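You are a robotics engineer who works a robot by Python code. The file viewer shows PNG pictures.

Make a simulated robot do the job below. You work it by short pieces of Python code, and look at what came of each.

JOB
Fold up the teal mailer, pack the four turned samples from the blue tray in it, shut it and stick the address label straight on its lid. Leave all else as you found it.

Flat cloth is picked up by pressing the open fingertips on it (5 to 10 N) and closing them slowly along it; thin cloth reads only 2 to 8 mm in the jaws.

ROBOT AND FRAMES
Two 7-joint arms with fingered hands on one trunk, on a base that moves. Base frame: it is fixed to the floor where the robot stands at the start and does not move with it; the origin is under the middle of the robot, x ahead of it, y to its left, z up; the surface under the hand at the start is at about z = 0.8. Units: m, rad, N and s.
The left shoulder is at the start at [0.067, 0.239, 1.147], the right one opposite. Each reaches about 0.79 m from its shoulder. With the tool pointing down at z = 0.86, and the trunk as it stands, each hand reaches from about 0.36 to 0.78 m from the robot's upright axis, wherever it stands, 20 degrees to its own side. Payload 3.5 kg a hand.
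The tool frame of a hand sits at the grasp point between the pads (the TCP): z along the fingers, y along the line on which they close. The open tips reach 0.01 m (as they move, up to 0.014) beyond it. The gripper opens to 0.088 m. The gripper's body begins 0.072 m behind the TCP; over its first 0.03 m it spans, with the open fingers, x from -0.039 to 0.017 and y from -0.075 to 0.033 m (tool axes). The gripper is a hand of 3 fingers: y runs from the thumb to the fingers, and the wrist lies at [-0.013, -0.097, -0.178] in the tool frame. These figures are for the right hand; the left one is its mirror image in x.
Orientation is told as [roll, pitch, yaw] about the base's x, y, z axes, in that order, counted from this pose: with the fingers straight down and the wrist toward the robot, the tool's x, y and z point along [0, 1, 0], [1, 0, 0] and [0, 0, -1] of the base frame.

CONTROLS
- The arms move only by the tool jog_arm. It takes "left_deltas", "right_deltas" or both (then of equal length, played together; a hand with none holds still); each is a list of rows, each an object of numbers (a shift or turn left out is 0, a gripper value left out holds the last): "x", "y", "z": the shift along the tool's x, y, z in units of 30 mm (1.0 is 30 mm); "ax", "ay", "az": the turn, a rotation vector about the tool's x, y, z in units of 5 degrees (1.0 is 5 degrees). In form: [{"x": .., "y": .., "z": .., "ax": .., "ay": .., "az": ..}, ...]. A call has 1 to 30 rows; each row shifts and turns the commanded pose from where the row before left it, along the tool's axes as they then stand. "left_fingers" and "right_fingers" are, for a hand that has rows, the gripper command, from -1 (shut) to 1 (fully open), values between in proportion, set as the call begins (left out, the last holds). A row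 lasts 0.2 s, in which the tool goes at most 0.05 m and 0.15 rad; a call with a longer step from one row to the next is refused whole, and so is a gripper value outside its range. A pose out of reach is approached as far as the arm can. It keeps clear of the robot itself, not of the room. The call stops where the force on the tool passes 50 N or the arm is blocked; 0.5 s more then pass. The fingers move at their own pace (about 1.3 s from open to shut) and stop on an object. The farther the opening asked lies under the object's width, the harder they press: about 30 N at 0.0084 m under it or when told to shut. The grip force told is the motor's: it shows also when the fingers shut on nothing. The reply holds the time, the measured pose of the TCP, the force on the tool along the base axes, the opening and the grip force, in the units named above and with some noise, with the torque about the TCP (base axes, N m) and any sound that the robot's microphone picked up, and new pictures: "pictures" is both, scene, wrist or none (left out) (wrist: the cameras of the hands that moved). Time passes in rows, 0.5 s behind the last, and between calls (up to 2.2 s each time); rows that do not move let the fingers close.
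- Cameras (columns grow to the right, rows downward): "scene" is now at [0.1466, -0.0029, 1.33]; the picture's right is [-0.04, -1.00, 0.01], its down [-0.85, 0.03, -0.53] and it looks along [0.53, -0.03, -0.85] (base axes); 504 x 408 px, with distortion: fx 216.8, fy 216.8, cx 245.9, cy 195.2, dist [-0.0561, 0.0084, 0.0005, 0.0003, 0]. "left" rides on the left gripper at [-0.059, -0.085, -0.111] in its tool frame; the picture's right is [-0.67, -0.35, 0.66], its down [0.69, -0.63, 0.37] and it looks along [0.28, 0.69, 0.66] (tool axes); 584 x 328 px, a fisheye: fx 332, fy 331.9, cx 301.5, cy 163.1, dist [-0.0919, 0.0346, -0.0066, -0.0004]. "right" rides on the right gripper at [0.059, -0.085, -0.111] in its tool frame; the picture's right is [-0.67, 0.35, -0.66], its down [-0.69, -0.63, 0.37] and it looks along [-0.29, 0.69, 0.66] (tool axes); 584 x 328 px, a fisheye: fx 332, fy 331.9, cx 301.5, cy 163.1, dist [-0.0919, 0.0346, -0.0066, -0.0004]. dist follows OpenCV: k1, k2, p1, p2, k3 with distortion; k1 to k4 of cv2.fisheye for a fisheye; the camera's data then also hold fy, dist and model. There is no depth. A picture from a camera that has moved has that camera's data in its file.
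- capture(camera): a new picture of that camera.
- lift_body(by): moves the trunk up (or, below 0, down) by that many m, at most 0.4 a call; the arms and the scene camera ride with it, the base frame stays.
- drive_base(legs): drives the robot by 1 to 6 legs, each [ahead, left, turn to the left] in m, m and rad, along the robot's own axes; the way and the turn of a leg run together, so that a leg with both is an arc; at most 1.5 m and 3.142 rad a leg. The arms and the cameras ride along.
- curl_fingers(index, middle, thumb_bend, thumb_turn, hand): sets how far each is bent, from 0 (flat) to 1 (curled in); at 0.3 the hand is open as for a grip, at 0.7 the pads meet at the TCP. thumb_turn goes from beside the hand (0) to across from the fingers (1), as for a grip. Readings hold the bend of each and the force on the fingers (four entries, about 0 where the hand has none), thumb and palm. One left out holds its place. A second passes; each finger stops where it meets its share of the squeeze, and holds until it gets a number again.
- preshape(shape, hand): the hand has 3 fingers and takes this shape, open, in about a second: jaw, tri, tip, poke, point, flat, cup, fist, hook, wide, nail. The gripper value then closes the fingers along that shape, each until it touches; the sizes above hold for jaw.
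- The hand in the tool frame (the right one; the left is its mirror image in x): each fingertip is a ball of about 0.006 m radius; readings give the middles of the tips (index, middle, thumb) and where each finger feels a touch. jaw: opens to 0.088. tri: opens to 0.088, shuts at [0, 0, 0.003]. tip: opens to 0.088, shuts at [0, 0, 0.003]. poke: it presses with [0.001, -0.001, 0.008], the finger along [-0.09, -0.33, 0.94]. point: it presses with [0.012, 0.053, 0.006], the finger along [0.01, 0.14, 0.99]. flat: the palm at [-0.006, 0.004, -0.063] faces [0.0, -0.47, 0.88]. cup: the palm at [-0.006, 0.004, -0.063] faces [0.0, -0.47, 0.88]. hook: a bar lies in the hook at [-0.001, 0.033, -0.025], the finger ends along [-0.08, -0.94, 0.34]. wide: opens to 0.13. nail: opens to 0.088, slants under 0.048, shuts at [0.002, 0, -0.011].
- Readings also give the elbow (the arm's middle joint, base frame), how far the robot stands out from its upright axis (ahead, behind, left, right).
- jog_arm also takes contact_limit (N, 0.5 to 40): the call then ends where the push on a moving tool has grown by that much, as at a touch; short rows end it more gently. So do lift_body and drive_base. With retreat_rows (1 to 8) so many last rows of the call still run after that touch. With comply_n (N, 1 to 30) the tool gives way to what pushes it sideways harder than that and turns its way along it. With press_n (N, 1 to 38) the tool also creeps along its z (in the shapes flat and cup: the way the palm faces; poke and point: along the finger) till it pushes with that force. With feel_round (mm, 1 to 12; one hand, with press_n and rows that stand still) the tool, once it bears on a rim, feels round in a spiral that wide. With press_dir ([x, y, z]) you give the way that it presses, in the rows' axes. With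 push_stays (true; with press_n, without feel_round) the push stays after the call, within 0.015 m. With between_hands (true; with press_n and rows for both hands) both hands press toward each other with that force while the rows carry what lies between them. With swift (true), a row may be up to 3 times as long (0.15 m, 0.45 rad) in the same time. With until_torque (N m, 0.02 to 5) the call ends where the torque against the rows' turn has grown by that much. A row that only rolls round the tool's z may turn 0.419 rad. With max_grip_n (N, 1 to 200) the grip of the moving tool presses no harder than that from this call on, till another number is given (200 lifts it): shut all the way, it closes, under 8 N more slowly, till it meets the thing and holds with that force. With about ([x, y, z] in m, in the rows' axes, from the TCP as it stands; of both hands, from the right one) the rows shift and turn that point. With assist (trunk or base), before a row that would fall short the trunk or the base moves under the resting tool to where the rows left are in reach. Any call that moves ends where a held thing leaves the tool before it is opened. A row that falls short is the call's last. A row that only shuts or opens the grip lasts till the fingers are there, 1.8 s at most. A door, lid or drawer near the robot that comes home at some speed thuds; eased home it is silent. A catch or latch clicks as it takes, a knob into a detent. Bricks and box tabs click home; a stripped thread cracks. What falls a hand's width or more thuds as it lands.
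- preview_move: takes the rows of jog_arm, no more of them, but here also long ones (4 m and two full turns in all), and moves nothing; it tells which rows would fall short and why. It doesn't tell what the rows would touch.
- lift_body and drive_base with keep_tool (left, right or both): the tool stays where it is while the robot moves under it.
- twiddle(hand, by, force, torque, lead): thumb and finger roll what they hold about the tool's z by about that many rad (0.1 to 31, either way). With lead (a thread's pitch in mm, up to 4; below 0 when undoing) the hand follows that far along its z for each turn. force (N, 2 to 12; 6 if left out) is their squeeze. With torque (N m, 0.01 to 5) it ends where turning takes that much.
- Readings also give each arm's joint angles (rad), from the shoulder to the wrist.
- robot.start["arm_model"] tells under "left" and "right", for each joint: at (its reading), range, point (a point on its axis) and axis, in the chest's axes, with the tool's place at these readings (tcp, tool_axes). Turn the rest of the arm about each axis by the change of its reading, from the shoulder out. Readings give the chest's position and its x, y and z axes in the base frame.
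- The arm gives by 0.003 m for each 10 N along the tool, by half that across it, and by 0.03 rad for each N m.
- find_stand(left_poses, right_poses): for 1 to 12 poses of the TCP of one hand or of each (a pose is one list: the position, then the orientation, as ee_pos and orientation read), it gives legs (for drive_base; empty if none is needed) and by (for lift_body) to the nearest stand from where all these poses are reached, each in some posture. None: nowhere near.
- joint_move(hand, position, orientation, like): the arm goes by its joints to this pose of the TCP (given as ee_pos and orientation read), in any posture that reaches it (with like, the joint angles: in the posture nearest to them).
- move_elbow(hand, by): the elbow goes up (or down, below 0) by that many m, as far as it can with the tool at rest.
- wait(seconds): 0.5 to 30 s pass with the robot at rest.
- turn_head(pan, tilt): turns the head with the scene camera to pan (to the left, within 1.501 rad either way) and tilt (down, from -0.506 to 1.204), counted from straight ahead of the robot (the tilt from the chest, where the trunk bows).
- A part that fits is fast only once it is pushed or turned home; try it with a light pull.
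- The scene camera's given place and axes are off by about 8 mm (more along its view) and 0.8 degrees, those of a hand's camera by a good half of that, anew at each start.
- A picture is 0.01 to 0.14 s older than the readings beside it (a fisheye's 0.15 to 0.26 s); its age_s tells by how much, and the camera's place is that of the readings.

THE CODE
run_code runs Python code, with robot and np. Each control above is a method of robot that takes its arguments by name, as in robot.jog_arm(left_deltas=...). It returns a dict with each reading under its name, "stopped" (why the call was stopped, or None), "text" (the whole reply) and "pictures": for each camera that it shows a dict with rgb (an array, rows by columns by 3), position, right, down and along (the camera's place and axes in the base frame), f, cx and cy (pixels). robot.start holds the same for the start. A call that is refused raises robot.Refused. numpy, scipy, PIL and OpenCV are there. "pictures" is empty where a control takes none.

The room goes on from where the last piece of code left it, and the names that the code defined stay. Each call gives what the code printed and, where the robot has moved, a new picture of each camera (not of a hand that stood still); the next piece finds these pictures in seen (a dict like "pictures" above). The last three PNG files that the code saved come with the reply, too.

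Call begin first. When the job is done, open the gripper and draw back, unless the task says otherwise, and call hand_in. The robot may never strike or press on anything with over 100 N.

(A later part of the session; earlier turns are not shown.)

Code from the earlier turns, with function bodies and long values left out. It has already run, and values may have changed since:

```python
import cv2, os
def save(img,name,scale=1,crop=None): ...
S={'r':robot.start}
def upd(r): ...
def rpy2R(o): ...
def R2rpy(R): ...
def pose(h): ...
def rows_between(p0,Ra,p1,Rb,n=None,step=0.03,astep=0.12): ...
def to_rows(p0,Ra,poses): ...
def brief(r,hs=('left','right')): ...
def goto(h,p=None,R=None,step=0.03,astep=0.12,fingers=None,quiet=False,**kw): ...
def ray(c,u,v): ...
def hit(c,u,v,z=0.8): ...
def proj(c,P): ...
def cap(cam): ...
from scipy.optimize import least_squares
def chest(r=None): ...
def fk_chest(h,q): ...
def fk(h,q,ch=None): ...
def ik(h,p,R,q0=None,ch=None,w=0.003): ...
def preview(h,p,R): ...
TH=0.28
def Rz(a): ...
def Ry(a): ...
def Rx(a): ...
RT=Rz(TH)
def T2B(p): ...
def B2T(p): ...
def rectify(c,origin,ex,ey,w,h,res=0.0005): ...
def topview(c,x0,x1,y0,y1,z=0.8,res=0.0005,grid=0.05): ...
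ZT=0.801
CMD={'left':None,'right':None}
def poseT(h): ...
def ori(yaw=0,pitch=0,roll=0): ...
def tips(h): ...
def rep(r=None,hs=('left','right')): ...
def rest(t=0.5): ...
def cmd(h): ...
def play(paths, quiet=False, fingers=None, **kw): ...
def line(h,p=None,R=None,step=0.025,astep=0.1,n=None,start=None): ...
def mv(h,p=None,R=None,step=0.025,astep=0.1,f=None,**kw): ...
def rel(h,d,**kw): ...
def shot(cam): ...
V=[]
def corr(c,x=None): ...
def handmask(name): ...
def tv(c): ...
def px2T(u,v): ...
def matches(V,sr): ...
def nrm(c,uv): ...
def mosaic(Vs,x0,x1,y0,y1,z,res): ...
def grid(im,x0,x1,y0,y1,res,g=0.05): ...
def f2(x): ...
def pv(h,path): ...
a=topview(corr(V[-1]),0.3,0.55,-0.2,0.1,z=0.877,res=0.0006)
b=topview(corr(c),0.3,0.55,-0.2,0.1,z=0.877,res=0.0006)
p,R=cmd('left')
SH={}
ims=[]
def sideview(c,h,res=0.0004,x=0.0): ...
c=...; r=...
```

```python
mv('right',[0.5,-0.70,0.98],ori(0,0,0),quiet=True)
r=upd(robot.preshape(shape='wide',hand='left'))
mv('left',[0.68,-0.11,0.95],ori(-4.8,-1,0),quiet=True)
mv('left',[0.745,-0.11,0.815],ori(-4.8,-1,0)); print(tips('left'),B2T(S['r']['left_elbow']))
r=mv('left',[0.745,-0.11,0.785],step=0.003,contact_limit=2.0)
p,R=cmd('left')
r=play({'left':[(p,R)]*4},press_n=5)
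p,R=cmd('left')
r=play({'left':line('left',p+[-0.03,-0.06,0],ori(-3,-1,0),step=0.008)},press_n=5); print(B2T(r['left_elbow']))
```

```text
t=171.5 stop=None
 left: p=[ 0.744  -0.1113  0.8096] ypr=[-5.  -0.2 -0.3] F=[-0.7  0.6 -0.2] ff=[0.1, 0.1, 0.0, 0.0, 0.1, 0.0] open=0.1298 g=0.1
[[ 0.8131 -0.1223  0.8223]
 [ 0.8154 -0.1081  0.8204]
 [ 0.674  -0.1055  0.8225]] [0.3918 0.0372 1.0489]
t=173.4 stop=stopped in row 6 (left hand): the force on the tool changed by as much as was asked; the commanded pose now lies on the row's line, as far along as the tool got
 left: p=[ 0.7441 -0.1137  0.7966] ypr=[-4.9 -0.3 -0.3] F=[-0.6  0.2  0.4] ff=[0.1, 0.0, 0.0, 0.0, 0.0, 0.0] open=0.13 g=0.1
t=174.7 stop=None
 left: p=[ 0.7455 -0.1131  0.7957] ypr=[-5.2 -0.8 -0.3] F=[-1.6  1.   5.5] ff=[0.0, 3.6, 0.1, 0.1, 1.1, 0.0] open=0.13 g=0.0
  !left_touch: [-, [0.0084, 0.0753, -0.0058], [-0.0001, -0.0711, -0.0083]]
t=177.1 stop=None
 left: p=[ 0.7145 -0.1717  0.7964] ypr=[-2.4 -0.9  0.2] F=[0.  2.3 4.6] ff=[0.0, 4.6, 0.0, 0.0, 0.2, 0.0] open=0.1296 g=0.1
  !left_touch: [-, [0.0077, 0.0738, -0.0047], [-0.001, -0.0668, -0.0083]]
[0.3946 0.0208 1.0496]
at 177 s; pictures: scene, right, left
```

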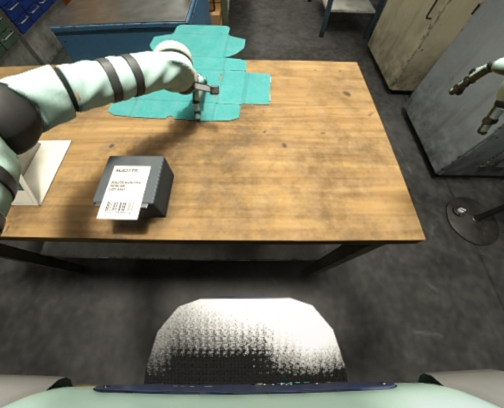

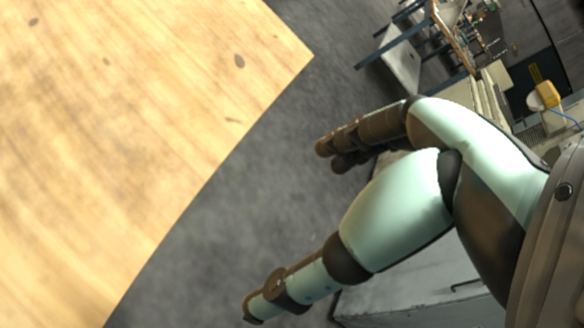

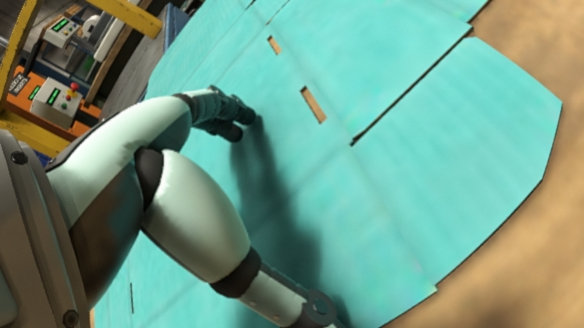

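```python
rel('left',[0,0,0.04],quiet=True)
r=upd(robot.preshape(shape='flat',hand='left')); rest(0.5)
mv('left',[0.70,-0.11,0.81],ori(-4.8,-5,0)); print(tips('left'),S['r']['left_fingertips'])
r=mv('left',[0.70,-0.11,0.77],step=0.003,contact_limit=2.0); print(tips('left'))
p,R=cmd('left')
r=play({'left':[(p,R)]*3},press_n=4,press_dir=list(R.T@[0,0,-1]))
p,R=cmd('left')
r=play({'left':line('left',p+[-0.02,-0.04,0],step=0.005)},press_n=4,press_dir=list(R.T@[0,0,-1])); print(B2T(r['left_elbow']))
```

```text
t=182.8 stop=None
 left: p=[ 0.7009 -0.1117  0.8058] ypr=[-5.3 -4.5 -0.1] F=[0.6 0.2 0.1] ff=[0.1, 0.0, 0.0, 0.0, 0.1, 0.0] open=0.0808 g=0.0
[[ 0.7783 -0.1294  0.8331]
 [ 0.787  -0.1112  0.8253]
 [ 0.7428 -0.1497  0.8497]] [[-0.0106, 0.0806, -0.021], [0.0083, 0.0869, -0.0127], [-0.0341, 0.0485, -0.0401]]
t=185.3 stop=stopped in row 10 (left hand): the force on the tool changed by as much as was asked; the commanded pose now lies on the row's line, as far along as the tool got
 left: p=[ 0.7014 -0.1108  0.7852] ypr=[-5.2 -4.5 -0.1] F=[0.1 1.2 1. ] ff=[0.0, 0.6, 0.0, 0.0, 0.0, 0.0] open=0.0808 g=0.0
  !left_touch: [-, [0.0085, 0.0884, -0.0102], -]
[[ 0.7788 -0.1285  0.8125]
 [ 0.7881 -0.1101  0.8072]
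 [ 0.7433 -0.1488  0.8291]]
t=186.3 stop=None
 left: p=[ 0.7014 -0.1112  0.7833] ypr=[-5.3 -4.5 -0.1] F=[-0.1 -0.8  1.6] ff=[0.0, 0.8, 0.0, 0.0, 0.0, 0.0] open=0.0808 g=0.0
  !left_touch: [-, [0.009, 0.0905, -0.0128], -]
t=188.5 stop=None
 left: p=[ 0.6814 -0.1507  0.7799] ypr=[-4.9 -5.2 -0.1] F=[1.5 2.2 4.5] ff=[0.0, 4.7, 0.1, 0.0, 0.0, 0.0] open=0.0808 g=0.1
  !left_touch: [-, [0.01, 0.09, -0.0139], -]
[0.3768 0.0675 1.0407]
at 189 s; pictures: scene, left
```

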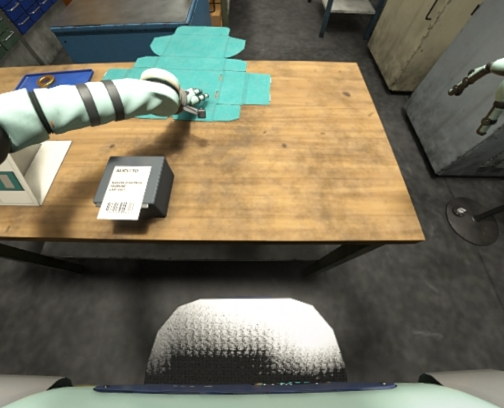

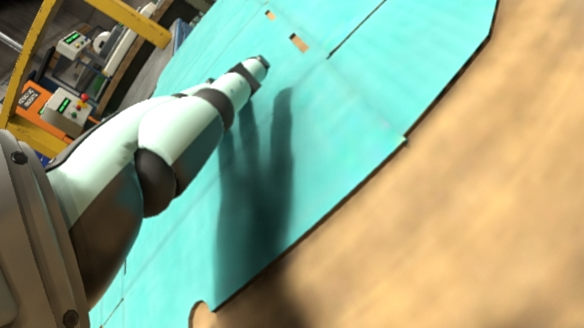

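```python
rel('left',[0,0,0.05],quiet=True); mv('left',[0.6,-0.08,0.92],ori(-5,0,0),quiet=True)
G=dict(D=0.0775,W=0.119,We=0.1165,H=0.072,E=0.071,Hs=0.073,St=0.007,Hi=0.070,L=0.152,Wl=0.109,Df=0.066,Tk=0.066)
B=dict(x=0.8047,y=-0.104,z=ZT+0.001,yaw=-4.8,pitch=0,roll=0,F=0,K=0,FL=0,FR=0,KL=0,KR=0,SL=0,SR=0,TL=0,TR=0,IL=0,IR=0,Lid=0,DL=0,DR=0,Tuck=0)
def H4(R=np.eye(3),t=(0,0,0)):
    M=np.eye(4); M[:3,:3]=R; M[:3,3]=t; return M
def child(P,x,y,head,ang): return P@H4(Rz(np.radians(head))@Ry(-np.radians(ang)),(x,y,0))
def frames(b):
    g=G; f={}
    f['base']=H4(Rz(np.radians(b['yaw']))@Ry(np.radians(b['pitch']))@Rx(np.radians(b['roll'])),(b['x'],b['y'],b['z']))
    f['F']=child(f['base'],-g['D'],0,180,b['F']); f['K']=child(f['base'],g['D'],0,0,b['K'])
    f['FL']=child(f['F'],0,-g['We'],-90,b['FL']); f['FR']=child(f['F'],0,g['We'],90,b['FR'])
    f['KL']=child(f['K'],0,g['We'],90,b['KL']); f['KR']=child(f['K'],0,-g['We'],-90,b['KR'])
    for s,sg in (('L',1),('R',-1)):
        f['S'+s]=child(f['base'],0,sg*g['W'],90*sg,b['S'+s]); f['T'+s]=child(f['S'+s],g['Hs'],0,0,b['T'+s]); f['I'+s]=child(f['T'+s],g['St'],0,0,b['I'+s])
    f['Lid']=child(f['K'],g['H'],0,0,b['Lid']); f['Tuck']=child(f['Lid'],g['L'],0,0,b['Tuck'])
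    f['DL']=child(f['Lid'],0,g['Wl'],90,b['DL']); f['DR']=child(f['Lid'],0,-g['Wl'],-90,b['DR'])
    return f
def shapes():
    g=G; rect=lambda l,w:[(0,-w),(l,-w),(l,w),(0,w)]
    ear=np.array([(0,0.001),(g['E'],0.001),(g['E'],0.053),(0.048,0.066),(0,0.070)]); fl=np.array([1,-1])
    dust=np.array([(0,0.002),(0.012,0.004),(0.03,0.016),(0.047,0.036),(g['Df'],0.071),(g['Df'],0.127),(0,0.149)])
    s=dict(base=[(-g['D'],-g['W']),(g['D'],-g['W']),(g['D'],g['W']),(-g['D'],g['W'])],F=rect(g['H'],g['We']),K=rect(g['H'],g['We']),FL=ear,FR=ear*fl,KL=ear*fl,KR=ear,Lid=rect(g['L'],g['Wl']),
        Tuck=[(0,-0.105),(0.053,-0.105),(0.062,-0.101),(g['Tk'],-0.092),(g['Tk'],0.092),(0.062,0.101),(0.053,0.105),(0,0.105)],DL=dust*fl,DR=dust)
    for k in 'LR': s['S'+k]=rect(g['Hs'],g['D']); s['T'+k]=rect(g['St'],0.0745); s['I'+k]=rect(g['Hi'],0.0745)
    return {k:np.array(v,float) for k,v in s.items()}
def pt(b,name,x,y,z=0.0): return (frames(b)[name]@np.array([x,y,z,1]))[:3]
def polys(b):
    f=frames(b); return {k:(np.c_[v,np.zeros(len(v)),np.ones(len(v))]@f[k].T)[:,:3] for k,v in shapes().items()}
def projT(c,P): return proj(corr(c),np.atleast_2d(P)@RT.T)
def overlay(c,b=None,scale=2,crop=None,only=None,col=(255,0,0),extra=None):
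    b=b or B; im=c['rgb']; x0=y0=0
    if crop: x0,y0,x1,y1=crop; im=im[y0:y1,x0:x1]
    im=cv2.resize(np.ascontiguousarray(im),None,fx=scale,fy=scale,interpolation=cv2.INTER_CUBIC)
    cc=corr(c)
    def draw(P,closed=True):
        Q=np.concatenate([np.linspace(P[i],P[(i+1)%len(P)],12) for i in range(len(P))])
        ok=((Q@RT.T-cc['position'])@cc['along'])>0.01
        uv=(projT(c,Q)-[x0,y0]+0.5)*scale
        for i in range(len(Q)-1):
            if ok[i] and ok[i+1] and i%2==0: cv2.line(im,tuple(np.clip(uv[i]*16,-1e6,1e6).astype(int).tolist()),tuple(np.clip(uv[i+1]*16,-1e6,1e6).astype(int).tolist()),col,1,cv2.LINE_AA,4)
    for k,P in polys(b).items():
        if only is None or k in only: draw(P)
    if only is None or 'base' in only:
        for sx in (-1,1):
            for sy in (-1,1): draw(np.array([pt(b,'base',sx*0.041+i*0.016,sy*0.1135+j*0.0025) for i,j in ((-1,-1),(1,-1),(1,1),(-1,1))]))
    if extra is not None:
        for u in (projT(c,extra)-[x0,y0]+0.5)*scale: cv2.drawMarker(im,tuple(u.astype(int).tolist()),(255,255,0),cv2.MARKER_CROSS,9,1)
    return im
def link2(a,t,l1,l2,sg):
    d=t[1:]-a[1:]; n=np.linalg.norm(d); u=d/n; x=min((l1*l1-l2*l2+n*n)/(2*n),l1); hgt=np.sqrt(max(l1*l1-x*x,0))
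    return np.r_[(a[0]+t[0])/2,a[1:]+u*x+sg*hgt*np.array([u[1],-u[0]])]
def handsph(h,ft=None):
    ft=np.array(S['r'][h+'_fingertips'] if ft is None else ft,float).copy(); m=np.array([-1,1,1]) if h=='left' else np.ones(3)
    ft=ft*m; out=[]
    def cap_(a,b,r0,r1,n,tag):
        for t in np.linspace(0,1,n): out.append((np.array(a)*(1-t)+np.array(b)*t,r0*(1-t)+r1*t,tag))
    for i,(kx,tag) in enumerate(((0.010,'index'),(-0.010,'middle'))):
        k=np.array([kx,0.025,-0.067]) if i==0 else np.array([kx,0.027,-0.066]); n=np.linalg.norm(ft[i][1:]-k[1:])
        j=link2(k,ft[i],0.040 if i==0 else 0.044,0.034 if i==0 else 0.035,1)
        cap_(k,j,0.008,0.007,5,tag+'1'); cap_(j,ft[i],0.007,0.006,6,tag+'2')
        cap_(k,[kx,-0.04,-0.105],0.010,0.014,6,'palm')
    tb=np.array([0.006,-0.023,-0.08])
    if abs(ft[2][0])<0.02: j=link2(tb,ft[2],0.040,0.047,-1)
    else: j=tb+(ft[2]-tb)*0.48+[0.012,0,0]
    cap_(tb,j,0.014,0.010,4,'thumb1'); cap_(j,ft[2],0.009,0.006,7,'thumb2')
    cap_([-0.011,-0.06,-0.129],[-0.013,-0.097,-0.178],0.034,0.046,4,'wrist')
    out.append((np.array([0.059,-0.088,-0.114]),0.021,'cam')); out.append((np.array([0.035,-0.075,-0.12]),0.012,'cam'))
    return np.array([o[0]*m for o in out]),np.array([o[1] for o in out]),[o[2] for o in out]
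def handT(h,p,R,ft=None):
    P,r,t=handsph(h,ft); return p+P@R.T,r,t
def armT(h,q,ch=None):
    _,_,P=fk(h,q,ch); P=P@RT
    out=[np.linspace(P[1],P[3],6),np.linspace(P[3],P[5],6),P[6:7]]
    return np.concatenate(out),np.r_[[0.058]*6,[0.055]*6,0.048],['upper']*6+['fore']*6+['wr']
OBS={'disp':([0.365,-0.135,ZT],[0.475,-0.012,0.878]),'label':([0.33,-0.11,0.872],[0.45,-0.03,0.88]),'card1':([0.39,0.17,ZT],[0.59,0.6,0.88]),'card2':([0.42,0.17,0.88],[0.56,0.6,0.97]),'card3':([0.45,0.17,0.97],[0.53,0.6,1.075]),'tray':([0.66,0.2,ZT],[0.9,0.5,0.825]),'table':([0.315,-0.675,ZT-0.035],[0.932,0.66,ZT])}
def dbox(P,lo,hi):
    d=np.maximum(np.array(lo)-P,P-np.array(hi)); return np.linalg.norm(np.maximum(d,0),axis=1)+np.minimum(d.max(1),0)
def dpanel(P,M,poly):
    L=(P-M[:3,3])@M[:3,:3]; a=poly; b=np.roll(poly,-1,0); e=b-a
    w=L[:,None,:2]-a[None]; t=np.clip((w*e).sum(2)/(e*e).sum(1),0,1); d=np.linalg.norm(w-t[...,None]*e,axis=2).min(1)
    cr=e[None,:,0]*w[...,1]-e[None,:,1]*w[...,0]; ins=(cr>=0).all(1)|(cr<=0).all(1)
    return np.hypot(np.where(ins,0,d),L[:,2])-0.001
def clear(sph,b=None,other=None,th=0.012,skip=()):
    P,r,t=sph; res={}
    for k,(lo,hi) in OBS.items():
        d=dbox(P,lo,hi)-r; res[k]=(d.min(),t[d.argmin()])
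    if b:
        f=frames(b)
        for k,v in shapes().items():
            d=dpanel(P,f[k],v)-r; res[k]=(d.min(),t[d.argmin()])
    if other is not None:
        d=np.linalg.norm(P[:,None]-other[0][None],axis=2)-r[:,None]-other[1][None]; i,j=np.unravel_index(d.argmin(),d.shape); res['other']=(d.min(),t[i]+'/'+other[2][j])
    return {k:(round(v[0]*1000),v[1]) for k,v in res.items() if v[0]<th and k not in skip}
def cat(*ss): return np.concatenate([s[0] for s in ss]),np.concatenate([s[1] for s in ss]),sum([list(s[2]) for s in ss],[])
def whole(h): return cat(handT(h,*poseT(h)),armT(h,S['r'][h+'_joint angles']))
OTH={'left':'right','right':'left'}
def check(h,path,b=None,ft=None,th=0.012,every=1,skip=(),q0=None,other='now'):
    q=q0; worst={}; oth=whole(OTH[h]) if isinstance(other,str) else other; emax=0
    for i,(p,R) in enumerate(path):
        if i%every and i!=len(path)-1: continue
        q,e=ik(h,T2B(p),RT@R,q); emax=max(emax,e)
        for k,v in clear(cat(handT(h,p,R,ft),armT(h,q)),b[i] if isinstance(b,list) else b,oth,th,skip).items():
            if k not in worst or v[0]<worst[k][0]: worst[k]=v+(i,)
    print(h,'ikerr',round(emax,4),'q',q.round(2),worst); return q
r=upd(robot.preshape(shape='nail',hand='left'))
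mv('left',f=0.0,quiet=True); rest(0.5); print(S['r']['left_fingertips'],S['r']['left_bend'],S['r']['left_opening'])
cl=shot('left'); cs=shot('scene')
save(overlay(cl),'a.png'); save(overlay(cs,scale=4,crop=(70,10,290,140)),'b.png')
```

```text
[[-0.0004, 0.0279, -0.0098], [0.0086, -0.0032, -0.0398], [-0.0011, -0.0273, -0.012]] [0.57, 0.93, 0.38, 1.0] 0.0435
at 198 s; pictures: scene, left, a.png, b.png
```

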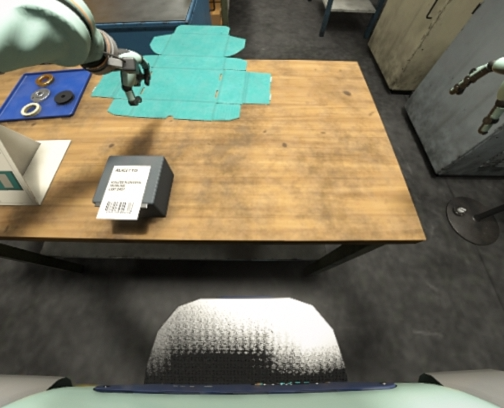

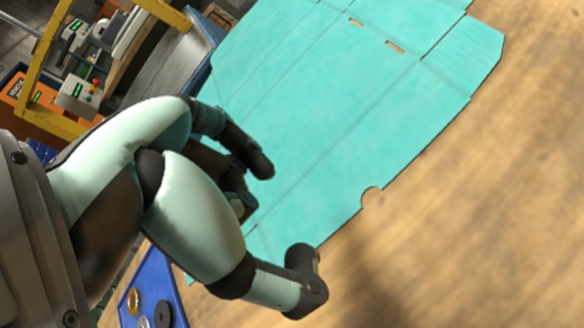

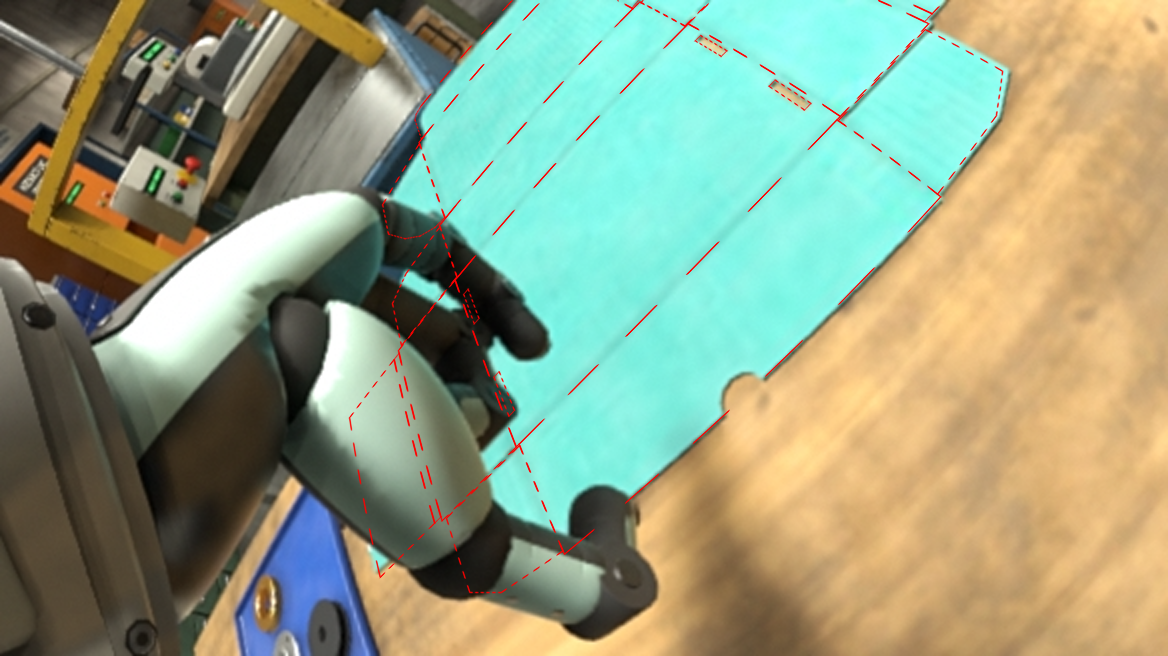

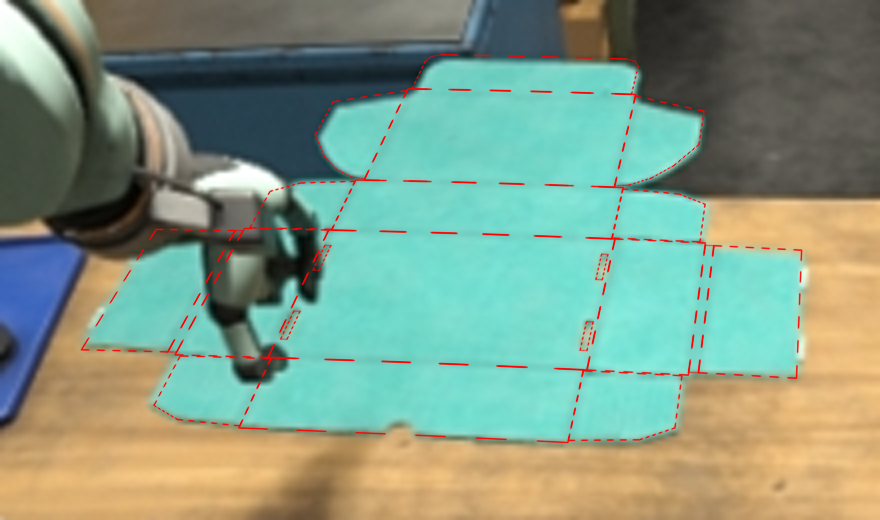

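```python
def tipoff(h,i): return np.array(S['r'][h+'_fingertips'][i])
def at(P,R,off): return (np.array(P,float)-R@np.array(off),R)
R=ori(-4.8,-12,0); off=tipoff('left',2)
P0=pt(B,'F',G['H']+0.016,0.03); P0[2]=ZT+0.018
path=line('left',*at(P0,R,off)); check('left',path,B)
play({'left':path})
r=rel('left',[0,0,-0.02],step=0.002,contact_limit=1.5); print(tips('left'))
p,R=cmd('left'); dn=list(R.T@[0,0,-1]); fw=frames(B)['base'][:3,0]
r=play({'left':[(p,R)]*3},press_n=2,press_dir=dn); print(tips('left'))
c1=shot('left')
p,R=cmd('left')
r=play({'left':line('left',p+fw*0.022,step=0.002)},press_n=2,press_dir=dn); print(tips('left'))
c2=shot('left')
save(np.vstack([overlay(c,scale=3,crop=(200,128,584,328)) for c in (c1,c2)]),'a.png')
```

```text
left ikerr 0.0 q [ 1.51  1.02 -1.43  1.65  0.92 -1.01  1.59] {}
t=201.8 stop=None
 left: p=[ 0.6654 -0.1206  0.811 ] ypr=[ -5.3 -11.2   0.2] F=[0.9 0.7 0.5] ff=[0.0, 0.0, 0.0, 0.0, 0.0, 0.0] open=0.0435 g=0.1
t=204.1 stop=stopped in row 8 (left hand): the force on the tool changed by as much as was asked; the commanded pose now lies on the row's line, as far along as the tool got
 left: p=[ 0.6665 -0.1208  0.8024] ypr=[ -5.3 -11.1   0.2] F=[ 0.6 -0.3  0.1] ff=[0.0, 0.0, 0.0, 0.1, 0.1, 0.0] open=0.0435 g=0.0
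[[ 0.6918 -0.1236  0.8174]
 [ 0.6565 -0.1114  0.8409]
 [ 0.6358 -0.1185  0.8081]]
t=204.9 stop=None
 left: p=[ 0.6663 -0.1213  0.8021] ypr=[ -5.3 -10.9   0.2] F=[-0.3  0.5  1.9] ff=[0.1, 0.1, 0.0, 0.1, 2.2, 0.1] open=0.0435 g=0.1
  !left_touch: [-, -, [0.0028, -0.0317, -0.0049]]
[[ 0.6917 -0.1241  0.817 ]
 [ 0.6565 -0.1119  0.8406]
 [ 0.6357 -0.119   0.8079]]
t=208.4 stop=None
 left: p=[ 0.6876 -0.1226  0.8001] ypr=[ -5.3 -11.    0.2] F=[-0.8  0.4  0.7] ff=[0.1, 0.1, 0.0, 0.0, 2.1, 0.1] open=0.0435 g=0.0
  !left_touch: [-, -, [0.0015, -0.0296, -0.0054]]
[[ 0.713  -0.1254  0.815 ]
 [ 0.6777 -0.1132  0.8386]
 [ 0.6569 -0.1203  0.8058]]
at 209 s; pictures: scene, left, a.png
```

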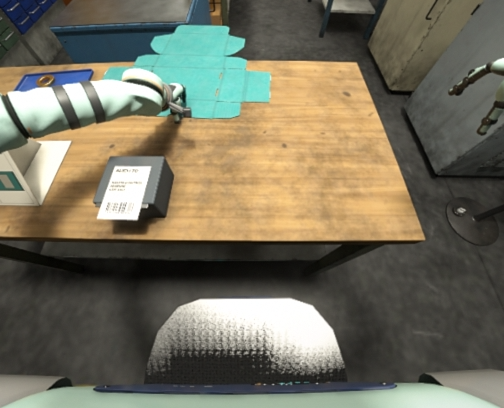

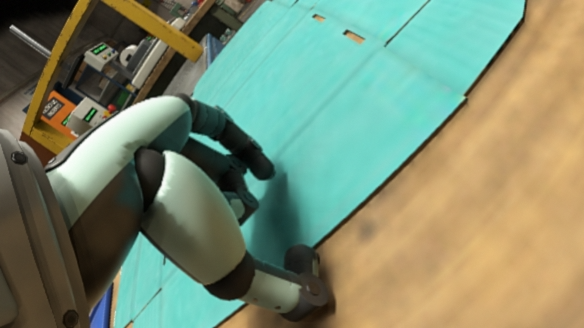

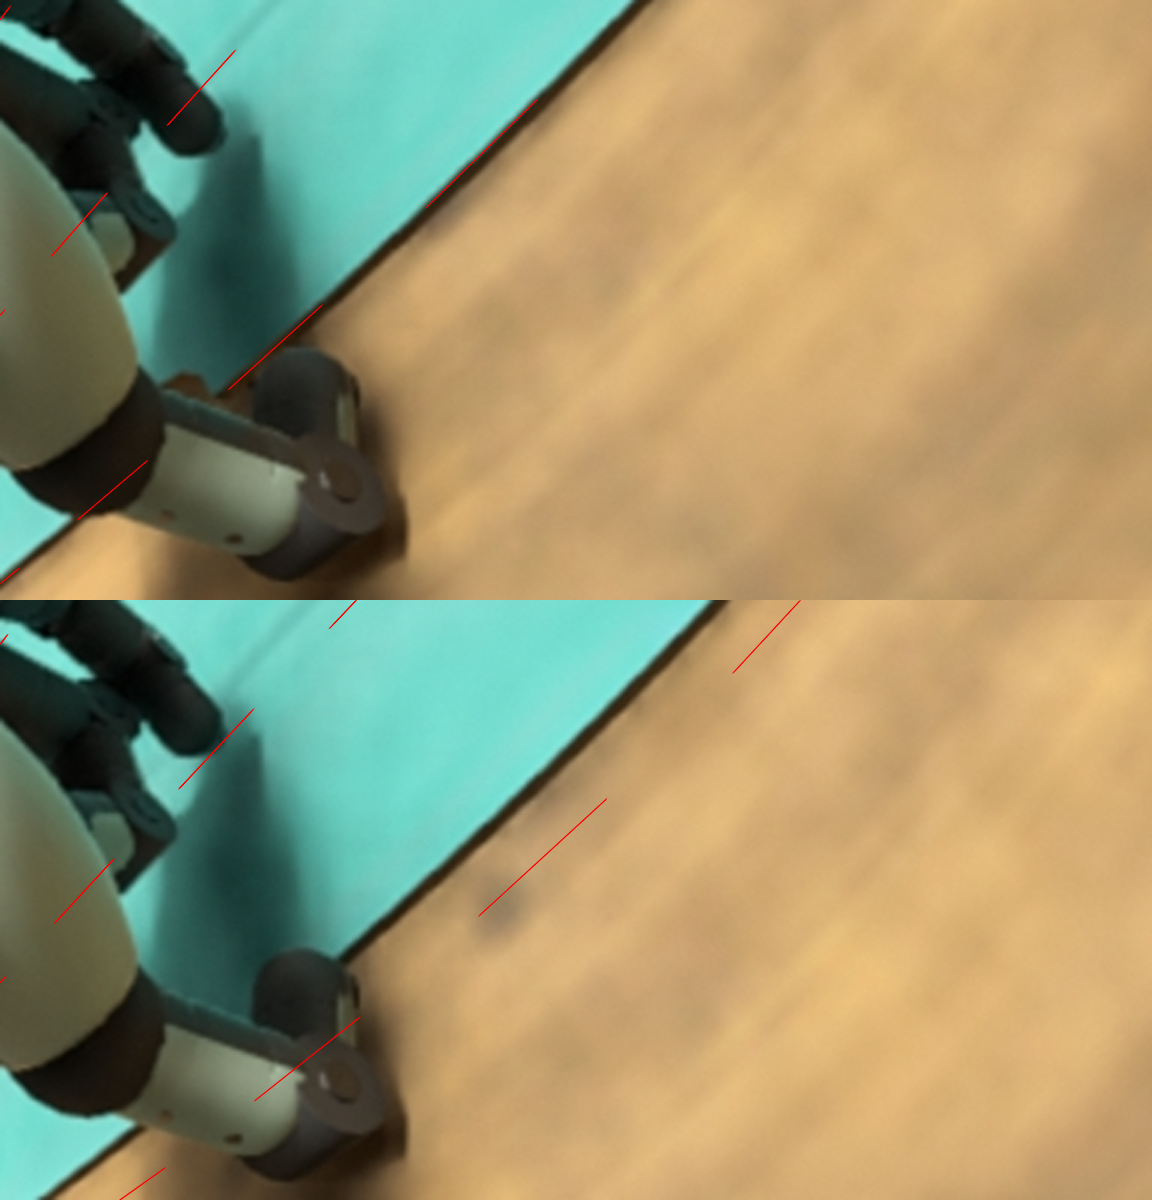

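```python
rel('left',[-0.008,0,0.003],step=0.003,quiet=True); rel('left',[0,0,0.06],quiet=True); mv('left',[0.6,-0.05,0.95],ori(-5,0,0),quiet=True)
def fingers(h,i,m,tb,tt):
    r=upd(robot.curl_fingers(index=i,middle=m,thumb_bend=tb,thumb_turn=tt,hand=h)); r=rest(0.8); print(h,r[h+'_fingertips'],r[h+'_bend']); return r
for h in ('left','right'):
    upd(robot.preshape(shape='jaw',hand=h)); fingers(h,0.3,0.0,0.3,0.0)
def teal(c):
    hsv=cv2.cvtColor(c['rgb'],cv2.COLOR_RGB2HSV).astype(int)
    return (hsv[...,0]>76)&(hsv[...,0]<98)&(hsv[...,1]>75)&(hsv[...,2]>35)
def fitpts(obs,keys,b=None,prior=None,show=True):
    b=dict(b or B); sc=np.array([0.001 if k in 'xyz' else 1.0 for k in keys]); x0=np.array([b[k] for k in keys],float)
    def f(x):
        bb=dict(b,**dict(zip(keys,x0+x*sc))); fr=frames(bb)
        e=[projT(c,(fr[n]@np.array([a,d,0,1]))[:3])[0]-uv for c,n,a,d,uv in obs]
        return np.r_[np.ravel(e),x*0.01]
    s=least_squares(f,np.zeros(len(keys))); b.update({k:float(v) for k,v in zip(keys,x0+s.x*sc)})
    if show: print({k:round(b[k],4 if k in 'xyz' else 1) for k in keys},'res',s.fun[:-len(keys)].round(1))
    return b
def robotmask(c):
    m=np.zeros(c['rgb'].shape[:2],np.uint8); cc=corr(c)
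    for P,r,t in c['bodies']:
        d=(P@RT.T-cc['position']); z=d@cc['along']; uv=projT(c,P)
        for u,rr,zz,dd in zip(uv,r,z,np.linalg.norm(d,axis=1)):
            if zz>0.02 and dd>rr*1.3 and abs(u).max()<2000: cv2.circle(m,(int(u[0]),int(u[1])),int(min(c['f']*(rr+0.005)/(zz if c['name']=='scene' else dd)+2,300)),1,-1)
    return m>0
_shot=shot
def shot(cam,w=0.5):
    if w: rest(w)
    c=dict(cap(cam)); c['name']=cam
    if cam!='scene': c['toolp'],c['toolR']=pose(cam)
    c['bodies']=[whole('left'),whole('right')]; return c
def sil(c,b,ss=4):
    m=np.zeros((c['rgb'].shape[0]*ss//2,c['rgb'].shape[1]*ss//2),np.uint8); cc=corr(c)
    for k,P in polys(b).items():
        Q=np.concatenate([np.linspace(P[i],P[(i+1)%len(P)],5,endpoint=False) for i in range(len(P))])
        d=Q@RT.T-cc['position']
        if ((d@cc['along'])/np.linalg.norm(d,axis=1)).min()<(0.25 if c['name']=='scene' else -0.3): continue
        cv2.fillPoly(m,[(((projT(c,Q)+0.5)*ss/2-0.5)*16).astype(np.int32)],255,cv2.LINE_8,4)
    return cv2.resize(m,c['rgb'].shape[1::-1],interpolation=cv2.INTER_AREA).astype(np.float32)/255
def fitsil(cams,keys,b=None,sig=(4,1.5),show=True):
    b=dict(b or B); sc=np.array([0.001 if k in 'xyz' else (0.3 if k=='yaw' else 1.0) for k in keys])
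    TM=[(teal(c).astype(np.float32),(~robotmask(c)).astype(np.float32)) for c in cams]
    for sg in sig:
        x0=np.array([b[k] for k in keys],float)
        def f(x):
            bb=dict(b,**dict(zip(keys,x0+x*sc)))
            return np.concatenate([cv2.GaussianBlur((sil(c,bb)-t)*w,(0,0),sg)[::2,::2].ravel() for c,(t,w) in zip(cams,TM)]+[x*0.02])
        x=np.zeros(len(keys)); e=f(x)
        for it in range(7):
            J=np.stack([(f(x+d)-f(x-d))/2 for d in np.eye(len(keys))],1); dx=-np.linalg.lstsq(J,e,rcond=None)[0]
            for a in (1.5,0.7,0.3):
                e2=f(x+a*dx)
                if e2@e2<e@e: x=x+a*dx; e=e2; break
            else: break
            if abs(dx).max()<0.15: break
        b.update({k:float(v) for k,v in zip(keys,x0+x*sc)})
    if show: print({k:round(b[k],4 if k in 'xyz' else 1) for k in keys},'err',round(float(e@e),1))
    return b
cl=shot('left'); cs=shot('scene',0)
B=fitsil([cl,cs],['x','y','yaw'])
save(overlay(cl),'a.png')
for h,sg,o in (('left',1,ori(0,-25,0)),('right',-1,ori(15,-25,0))):
    P=pt(B,'base',0.088,sg*0.199); P[2]=ZT+0.006; print(P); check(h,[at(P,o,tipoff(h,0))],B)
```

```text
left [[-0.0045, 0.0492, 0.0021], [0.0083, 0.0895, -0.0161], [-0.0805, -0.0368, -0.0392]] [0.31, 0.0, 0.27, 0.25]
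right [[0.0047, 0.0486, 0.0021], [-0.0091, 0.089, -0.0167], [0.0751, -0.0409, -0.033]] [0.31, 0.0, 0.31, 0.33]
{'x': 0.8147, 'y': -0.1041, 'yaw': -5.2} err 118.3
[0.9204 0.0861 0.807 ]
left ikerr 0.0514 q [ 1.54  0.59 -2.37  0.2   0.71  0.17  1.83] {'table': (0, 'index2', 0), 'KL': (6, 'index2', 0), 'SL': (7, 'index2', 0), 'TL': (7, 'index2', 0), 'IL': (7, 'index2', 0)}
[ 0.8843 -0.3102  0.807 ]
right ikerr 0.0264 q [ 1.58  0.15 -1.29  0.2  -2.21  0.24 -2.67] {'table': (0, 'index2', 0), 'KR': (6, 'index2', 0), 'SR': (7, 'index2', 0), 'TR': (7, 'index2', 0), 'IR': (7, 'index2', 0)}
at 221 s; pictures: scene, right, left, a.png
```

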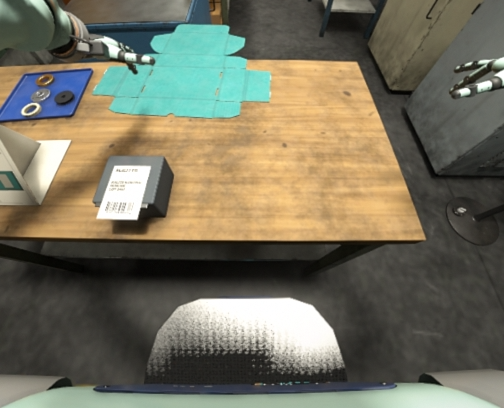

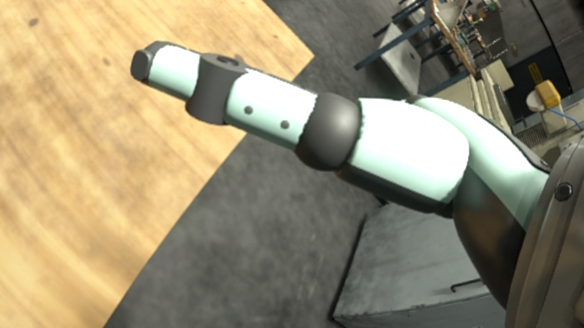

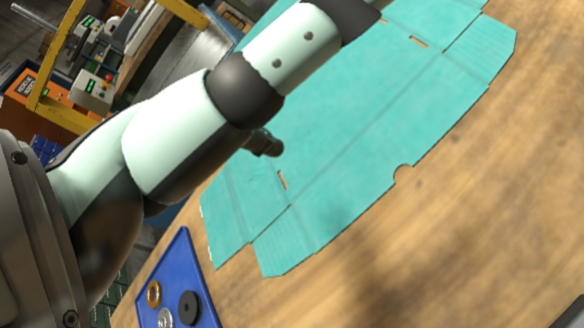

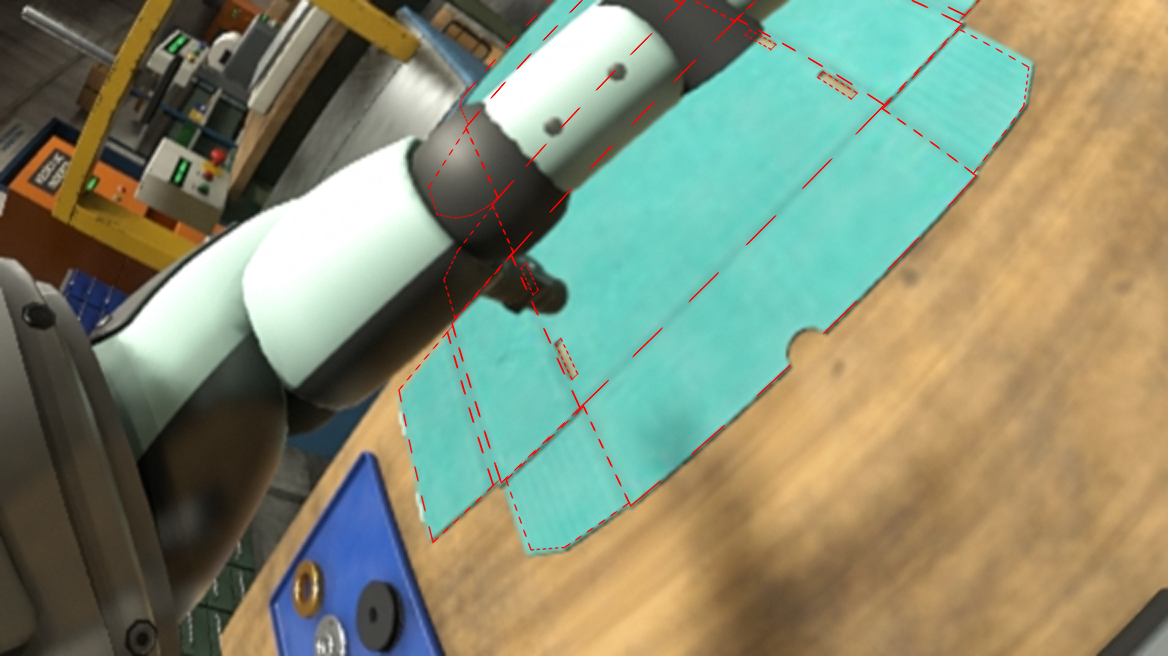

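```python
def onefinger(h,i=0.3,m=None):
    upd(robot.preshape(shape='flat',hand=h))
    a=dict(index=i) if m is None else dict(index=i,middle=m)
    upd(robot.curl_fingers(hand=h,**a)); r=rest(0.8); print(h,r[h+'_fingertips'],r[h+'_bend'])
mv('left',[0.6,-0.08,0.98],ori(0,-10,0),quiet=True); mv('right',[0.55,-0.55,0.98],ori(0,-10,0),quiet=True)
for h in ('left','right'): onefinger(h)
def drive(legs,**kw):
    r=upd(robot.drive_base(legs=legs,**kw)); CMD['left']=CMD['right']=None
    x,y,a=r['robot x, y, heading']; print('base',B2T([x,y,0])[:2],round(np.degrees(a-TH),1),r['stopped']); return r
def lift(by,**kw):
    r=upd(robot.lift_body(by=by,**kw)); CMD['left']=CMD['right']=None; print('chest',B2T(r['chest position']),r['chest axes'][0],r['stopped']); return r
drive([[0.06,0.03,0]]); lift(-0.03); rest(); rep()
for h,sg,o in (('left',1,ori(5,-25,0)),('right',-1,ori(15,-25,0))):
    P=pt(B,'base',0.088,sg*0.199); P[2]=ZT+0.006; print(P); check(h,[at(P,o,tipoff(h,0))],B,th=0.04)
    print(pv(h,line(h,*at(P,o,tipoff(h,0)),step=0.04)))
```

```text
left [[-0.0056, 0.0501, 0.0023], [0.0083, 0.0895, -0.0161], [-0.0343, 0.0474, -0.0399]] [0.3, 0.0, 0.34, 0.05]
right [[0.0043, 0.0494, 0.0026], [-0.0091, 0.089, -0.0167], [0.0336, 0.047, -0.0389]] [0.3, 0.0, 0.72, 0.06]
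base [ 0.0595 -0.2655] 0.1 None
chest [ 0.121  -0.2661  1.0317] [0.9178, 0.2677, -0.2933] None
t=233.7 stop=None
 left: p=[ 0.6598 -0.0499  0.9496] ypr=[  0.1 -10.4  -0.2] F=[-0.2  0.6  0.6] ff=[0.0, 0.1, 0.1, 0.0, 0.0, 0.0] open=0.036 g=0.0
 right: p=[ 0.6117 -0.5186  0.9488] ypr=[  0.1 -10.    0.3] F=[ 0.4 -0.7 -0.8] ff=[0.0, 0.1, 0.0, 0.0, 0.0, 0.0] open=0.0354 g=0.1
[0.9204 0.0861 0.807 ]
left ikerr 0.0002 q [ 1.41  0.93 -1.18  0.89  0.81 -0.48  1.05] {'card1': (32, 'fore', 0), 'card2': (-15, 'upper', 0), 'card3': (-12, 'upper', 0), 'table': (0, 'index2', 0), 'base': (30, 'cam', 0), 'F': (30, 'cam', 0), 'FL': (30, 'cam', 0), 'KL': (6, 'index2', 0), 'SL': (6, 'index2', 0), 'TL': (7, 'index2', 0), 'IL': (7, 'index2', 0)}
every row is in reach
[ 0.8843 -0.3102  0.807 ]
right ikerr 0.0006 q [ 1.56  0.62 -1.33  1.09 -2.84  0.68 -2.14] {'table': (0, 'index2', 0), 'FR': (34, 'cam', 0), 'KR': (6, 'index2', 0), 'SR': (7, 'index2', 0), 'TR': (7, 'index2', 0), 'IR': (7, 'index2', 0)}
every row is in reach
at 234 s; pictures: scene, right, left
```

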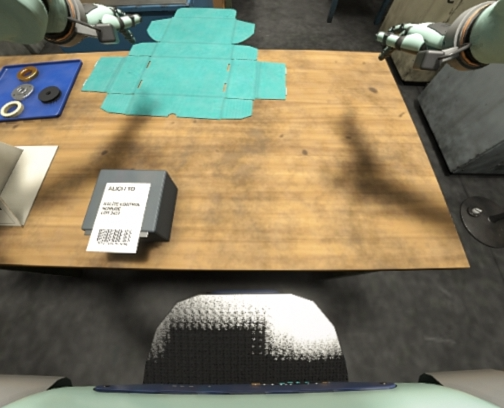

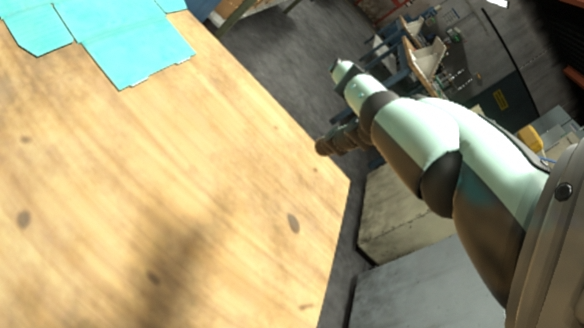

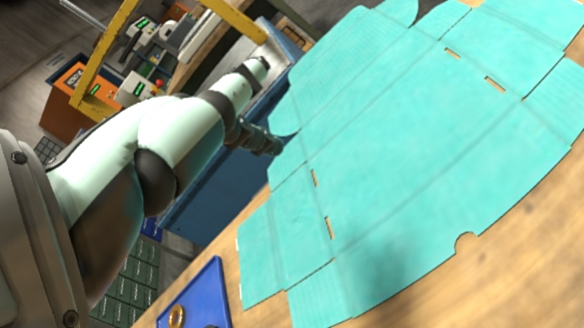

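```python
print(clear(whole('left'),th=0.08),B2T(S['r']['left_elbow']))
def elbow(h,by):
    r=upd(robot.move_elbow(hand=h,by=by)); print(h,'elbow',B2T(r[h+'_elbow']),r[h+'_joint angles'],r['stopped']); return r
elbow('left',0.15)
print(clear(whole('left'),th=0.08))
P=pt(B,'base',0.088,0.199); P[2]=ZT+0.02
check('left',line('left',*at(P,ori(0,-20,0),tipoff('left',0))),B,th=0.05)
upd(robot.turn_head(pan=0.8,tilt=0.5)); c=shot('scene'); save(c['rgb'],'a.png',2); upd(robot.turn_head(pan=0,tilt=0.7));
```

```text
{'card2': (54, 'upper'), 'card3': (-6, 'fore')} [0.3689 0.1989 1.0699]
left elbow [0.3423 0.1562 1.2192] [2.602, 1.311, -2.281, 2.047, 1.36, -0.915, 1.717] None
{}
left ikerr 0.0006 q [ 1.94  0.81 -2.55  0.81  0.91  0.08  1.72] {'card3': (3, 'fore', 8), 'card2': (41, 'fore', 10), 'table': (14, 'index2', 11), 'SL': (16, 'index2', 11), 'KL': (15, 'index2', 11), 'TL': (16, 'index2', 11), 'IL': (16, 'index2', 11)}
at 239 s; pictures: scene, a.png
```

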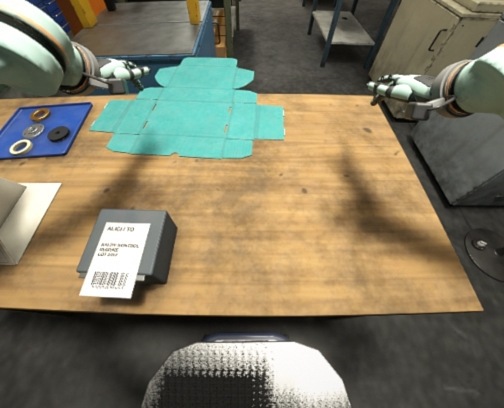

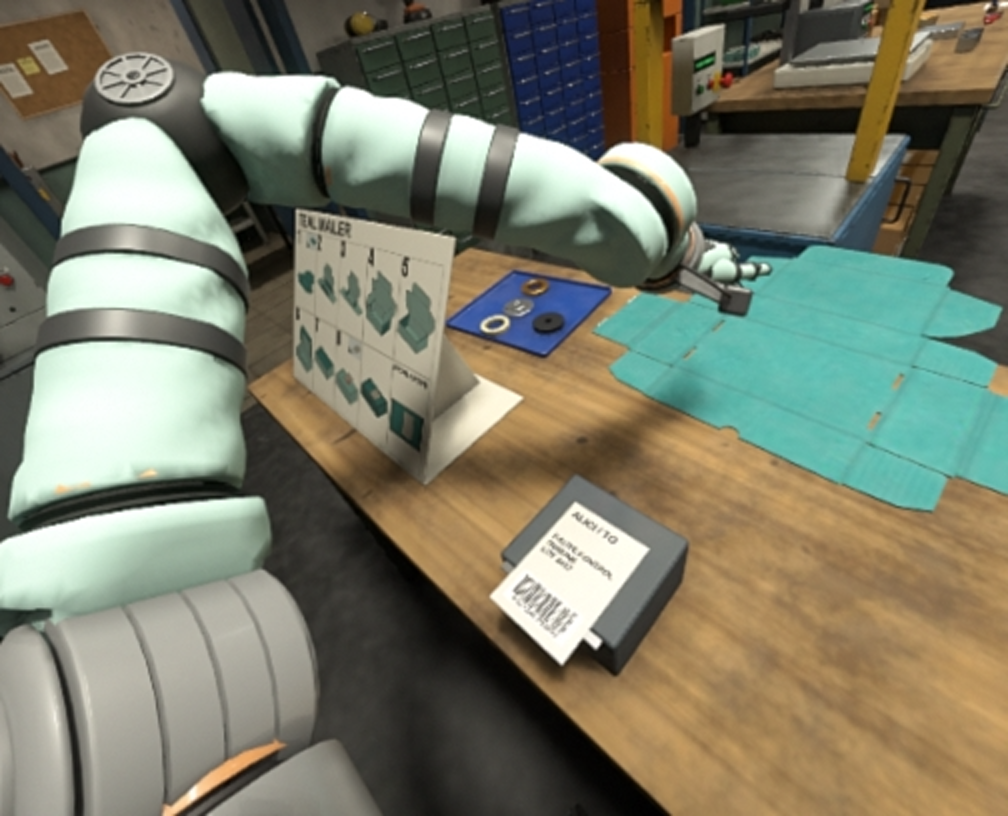

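```python
def hitT(c,u,v,z=ZT): return B2T(hit(corr(c),u,v,z))
def rayT(c,u,v):
    o,d=ray(corr(c),u,v); return B2T(o),B2T(d)
def hitplane(c,u,v,p0,n):
    o,d=rayT(c,u,v); n=np.array(n,float); return o+d*((np.array(p0)-o)@n)/(d@n)
print(hitT(c,425/2,483/2),hitT(c,522/2,398/2),hitT(c,293/2,372/2))
top=hitplane(c,455/2,238/2,[0,0.172,0],[0,1,0]); print(top)
print(hitT(V[-1],75,224),hitT(V[-1],101,172))
```

```text
[0.3977 0.1713 0.801 ] [0.5837 0.1668 0.801 ] [0.4065 0.6076 0.801 ]
[0.5495 0.172  1.0598]
[0.4007 0.1752 0.801 ] [0.5849 0.1668 0.801 ]
at 239 s; pictures: none, as the robot has not moved
```

```python
OBS['card2']=([0.44,0.168,0.88],[0.565,0.61,0.97]); OBS['card3']=([0.49,0.168,0.97],[0.565,0.61,1.065])
drive([[0.0,-0.07,0]]); rest()
GO={'left':ori(15,-22,0),'right':ori(10,-22,0)}; PP={}
for h,sg in (('left',1),('right',-1)):
    P=pt(B,'base',0.0865,sg*0.199); P[2]=ZT+0.02; PP[h]=line(h,*at(P,GO[h],tipoff(h,0)))
    check(h,PP[h],B,th=0.05); print(pv(h,PP[h]+[at(P-[0,0,0.017],GO[h],tipoff(h,0))]))
```

```text
base [ 0.0591 -0.337 ] 0.2 None
left ikerr 0.0002 q [ 1.86  0.89 -2.31  0.78  1.16 -0.23  1.54] {'table': (14, 'index2', 13), 'SL': (15, 'index2', 13), 'KL': (15, 'index2', 13), 'TL': (15, 'index2', 13), 'IL': (15, 'index2', 13)}
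every row is in reach
right ikerr 0.0 q [ 1.69  0.41 -1.37  0.93 -2.81  0.87 -2.15] {'table': (14, 'index2', 15), 'IR': (15, 'index2', 15), 'SR': (15, 'index2', 15), 'TR': (15, 'index2', 15), 'KR': (15, 'index2', 15)}
every row is in reach
at 241 s; pictures: scene, right, left
```

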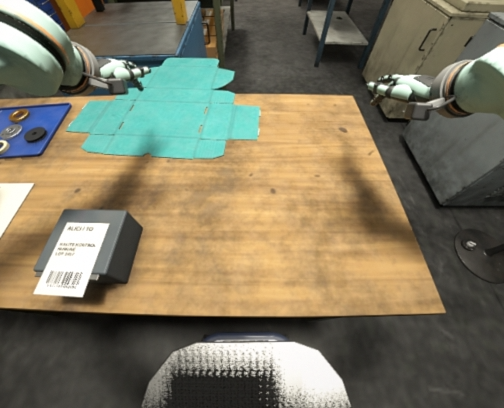

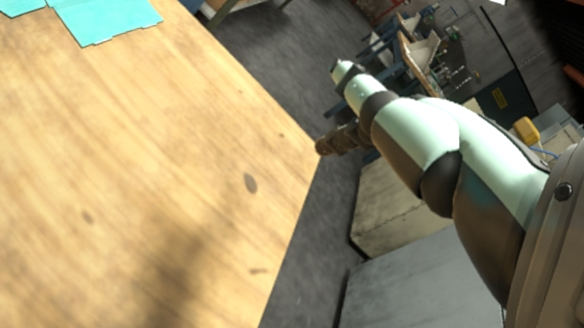

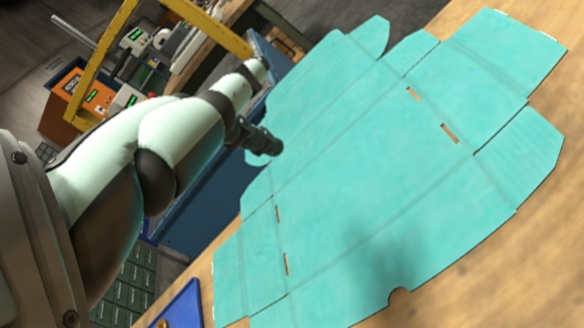

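```python
def settle(h,n=2,tol=0.0008):
    # correct the measured pose onto the commanded one
    p,R=cmd(h); play({h:[(p,R)]*n},quiet=True)
def touch(h,d=(0,0,-0.025),lim=1.5,step=0.002,quiet=False):
    r=rel(h,d,step=step,contact_limit=lim,quiet=True); return r
for h in ('left','right'):
    play({h:PP[h][:len(PP[h])//2]},quiet=True); print(clear(whole(h),th=0.04))
    play({h:PP[h][len(PP[h])//2:]+PP[h][-1:]*2},quiet=True); print(clear(whole(h),th=0.04),tips(h)[0])
    touch(h); print(tips(h)[0])
cl=shot('left'); cr=shot('right',0)
save(np.vstack([overlay(cl,crop=(150,50,450,250),scale=3),overlay(cr,crop=(150,50,450,250),scale=3)]),'a.png')
```

```text
{}
{'table': (14, 'index2')} [0.9194 0.0879 0.821 ]
t=248.4 stop=stopped in row 11 (left hand): the force on the tool changed by as much as was asked; the commanded pose now lies on the row's line, as far along as the tool got
 left: p=[0.8725 0.0797 0.7894] ypr=[ 15.3 -22.4   0.1] F=[0.8 0.6 3.8] ff=[3.5, 0.1, 0.0, 0.0, 0.1, 0.0] open=0.0365 g=1.6
  !left_touch: [[-0.0054, 0.0462, 0.0063], -, -]
[0.917  0.0853 0.8045]
{}
{'table': (13, 'index2')} [ 0.8816 -0.3112  0.8199]
t=256.3 stop=stopped in row 10 (right hand): the force on the tool changed by as much as was asked; the commanded pose now lies on the row's line, as far along as the tool got
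 right: p=[ 0.8376 -0.3225  0.789 ] ypr=[ 10.3 -22.2  -0.3] F=[ 0.9 -0.5  3.7] ff=[4.0, 0.0, 0.0, 0.0, 0.0, 0.0] open=0.0365 g=1.7
  !right_touch: [[0.0041, 0.0462, 0.0077], -, -]
[ 0.8812 -0.3099  0.8044]
at 257 s; pictures: scene, right, left, a.png
```

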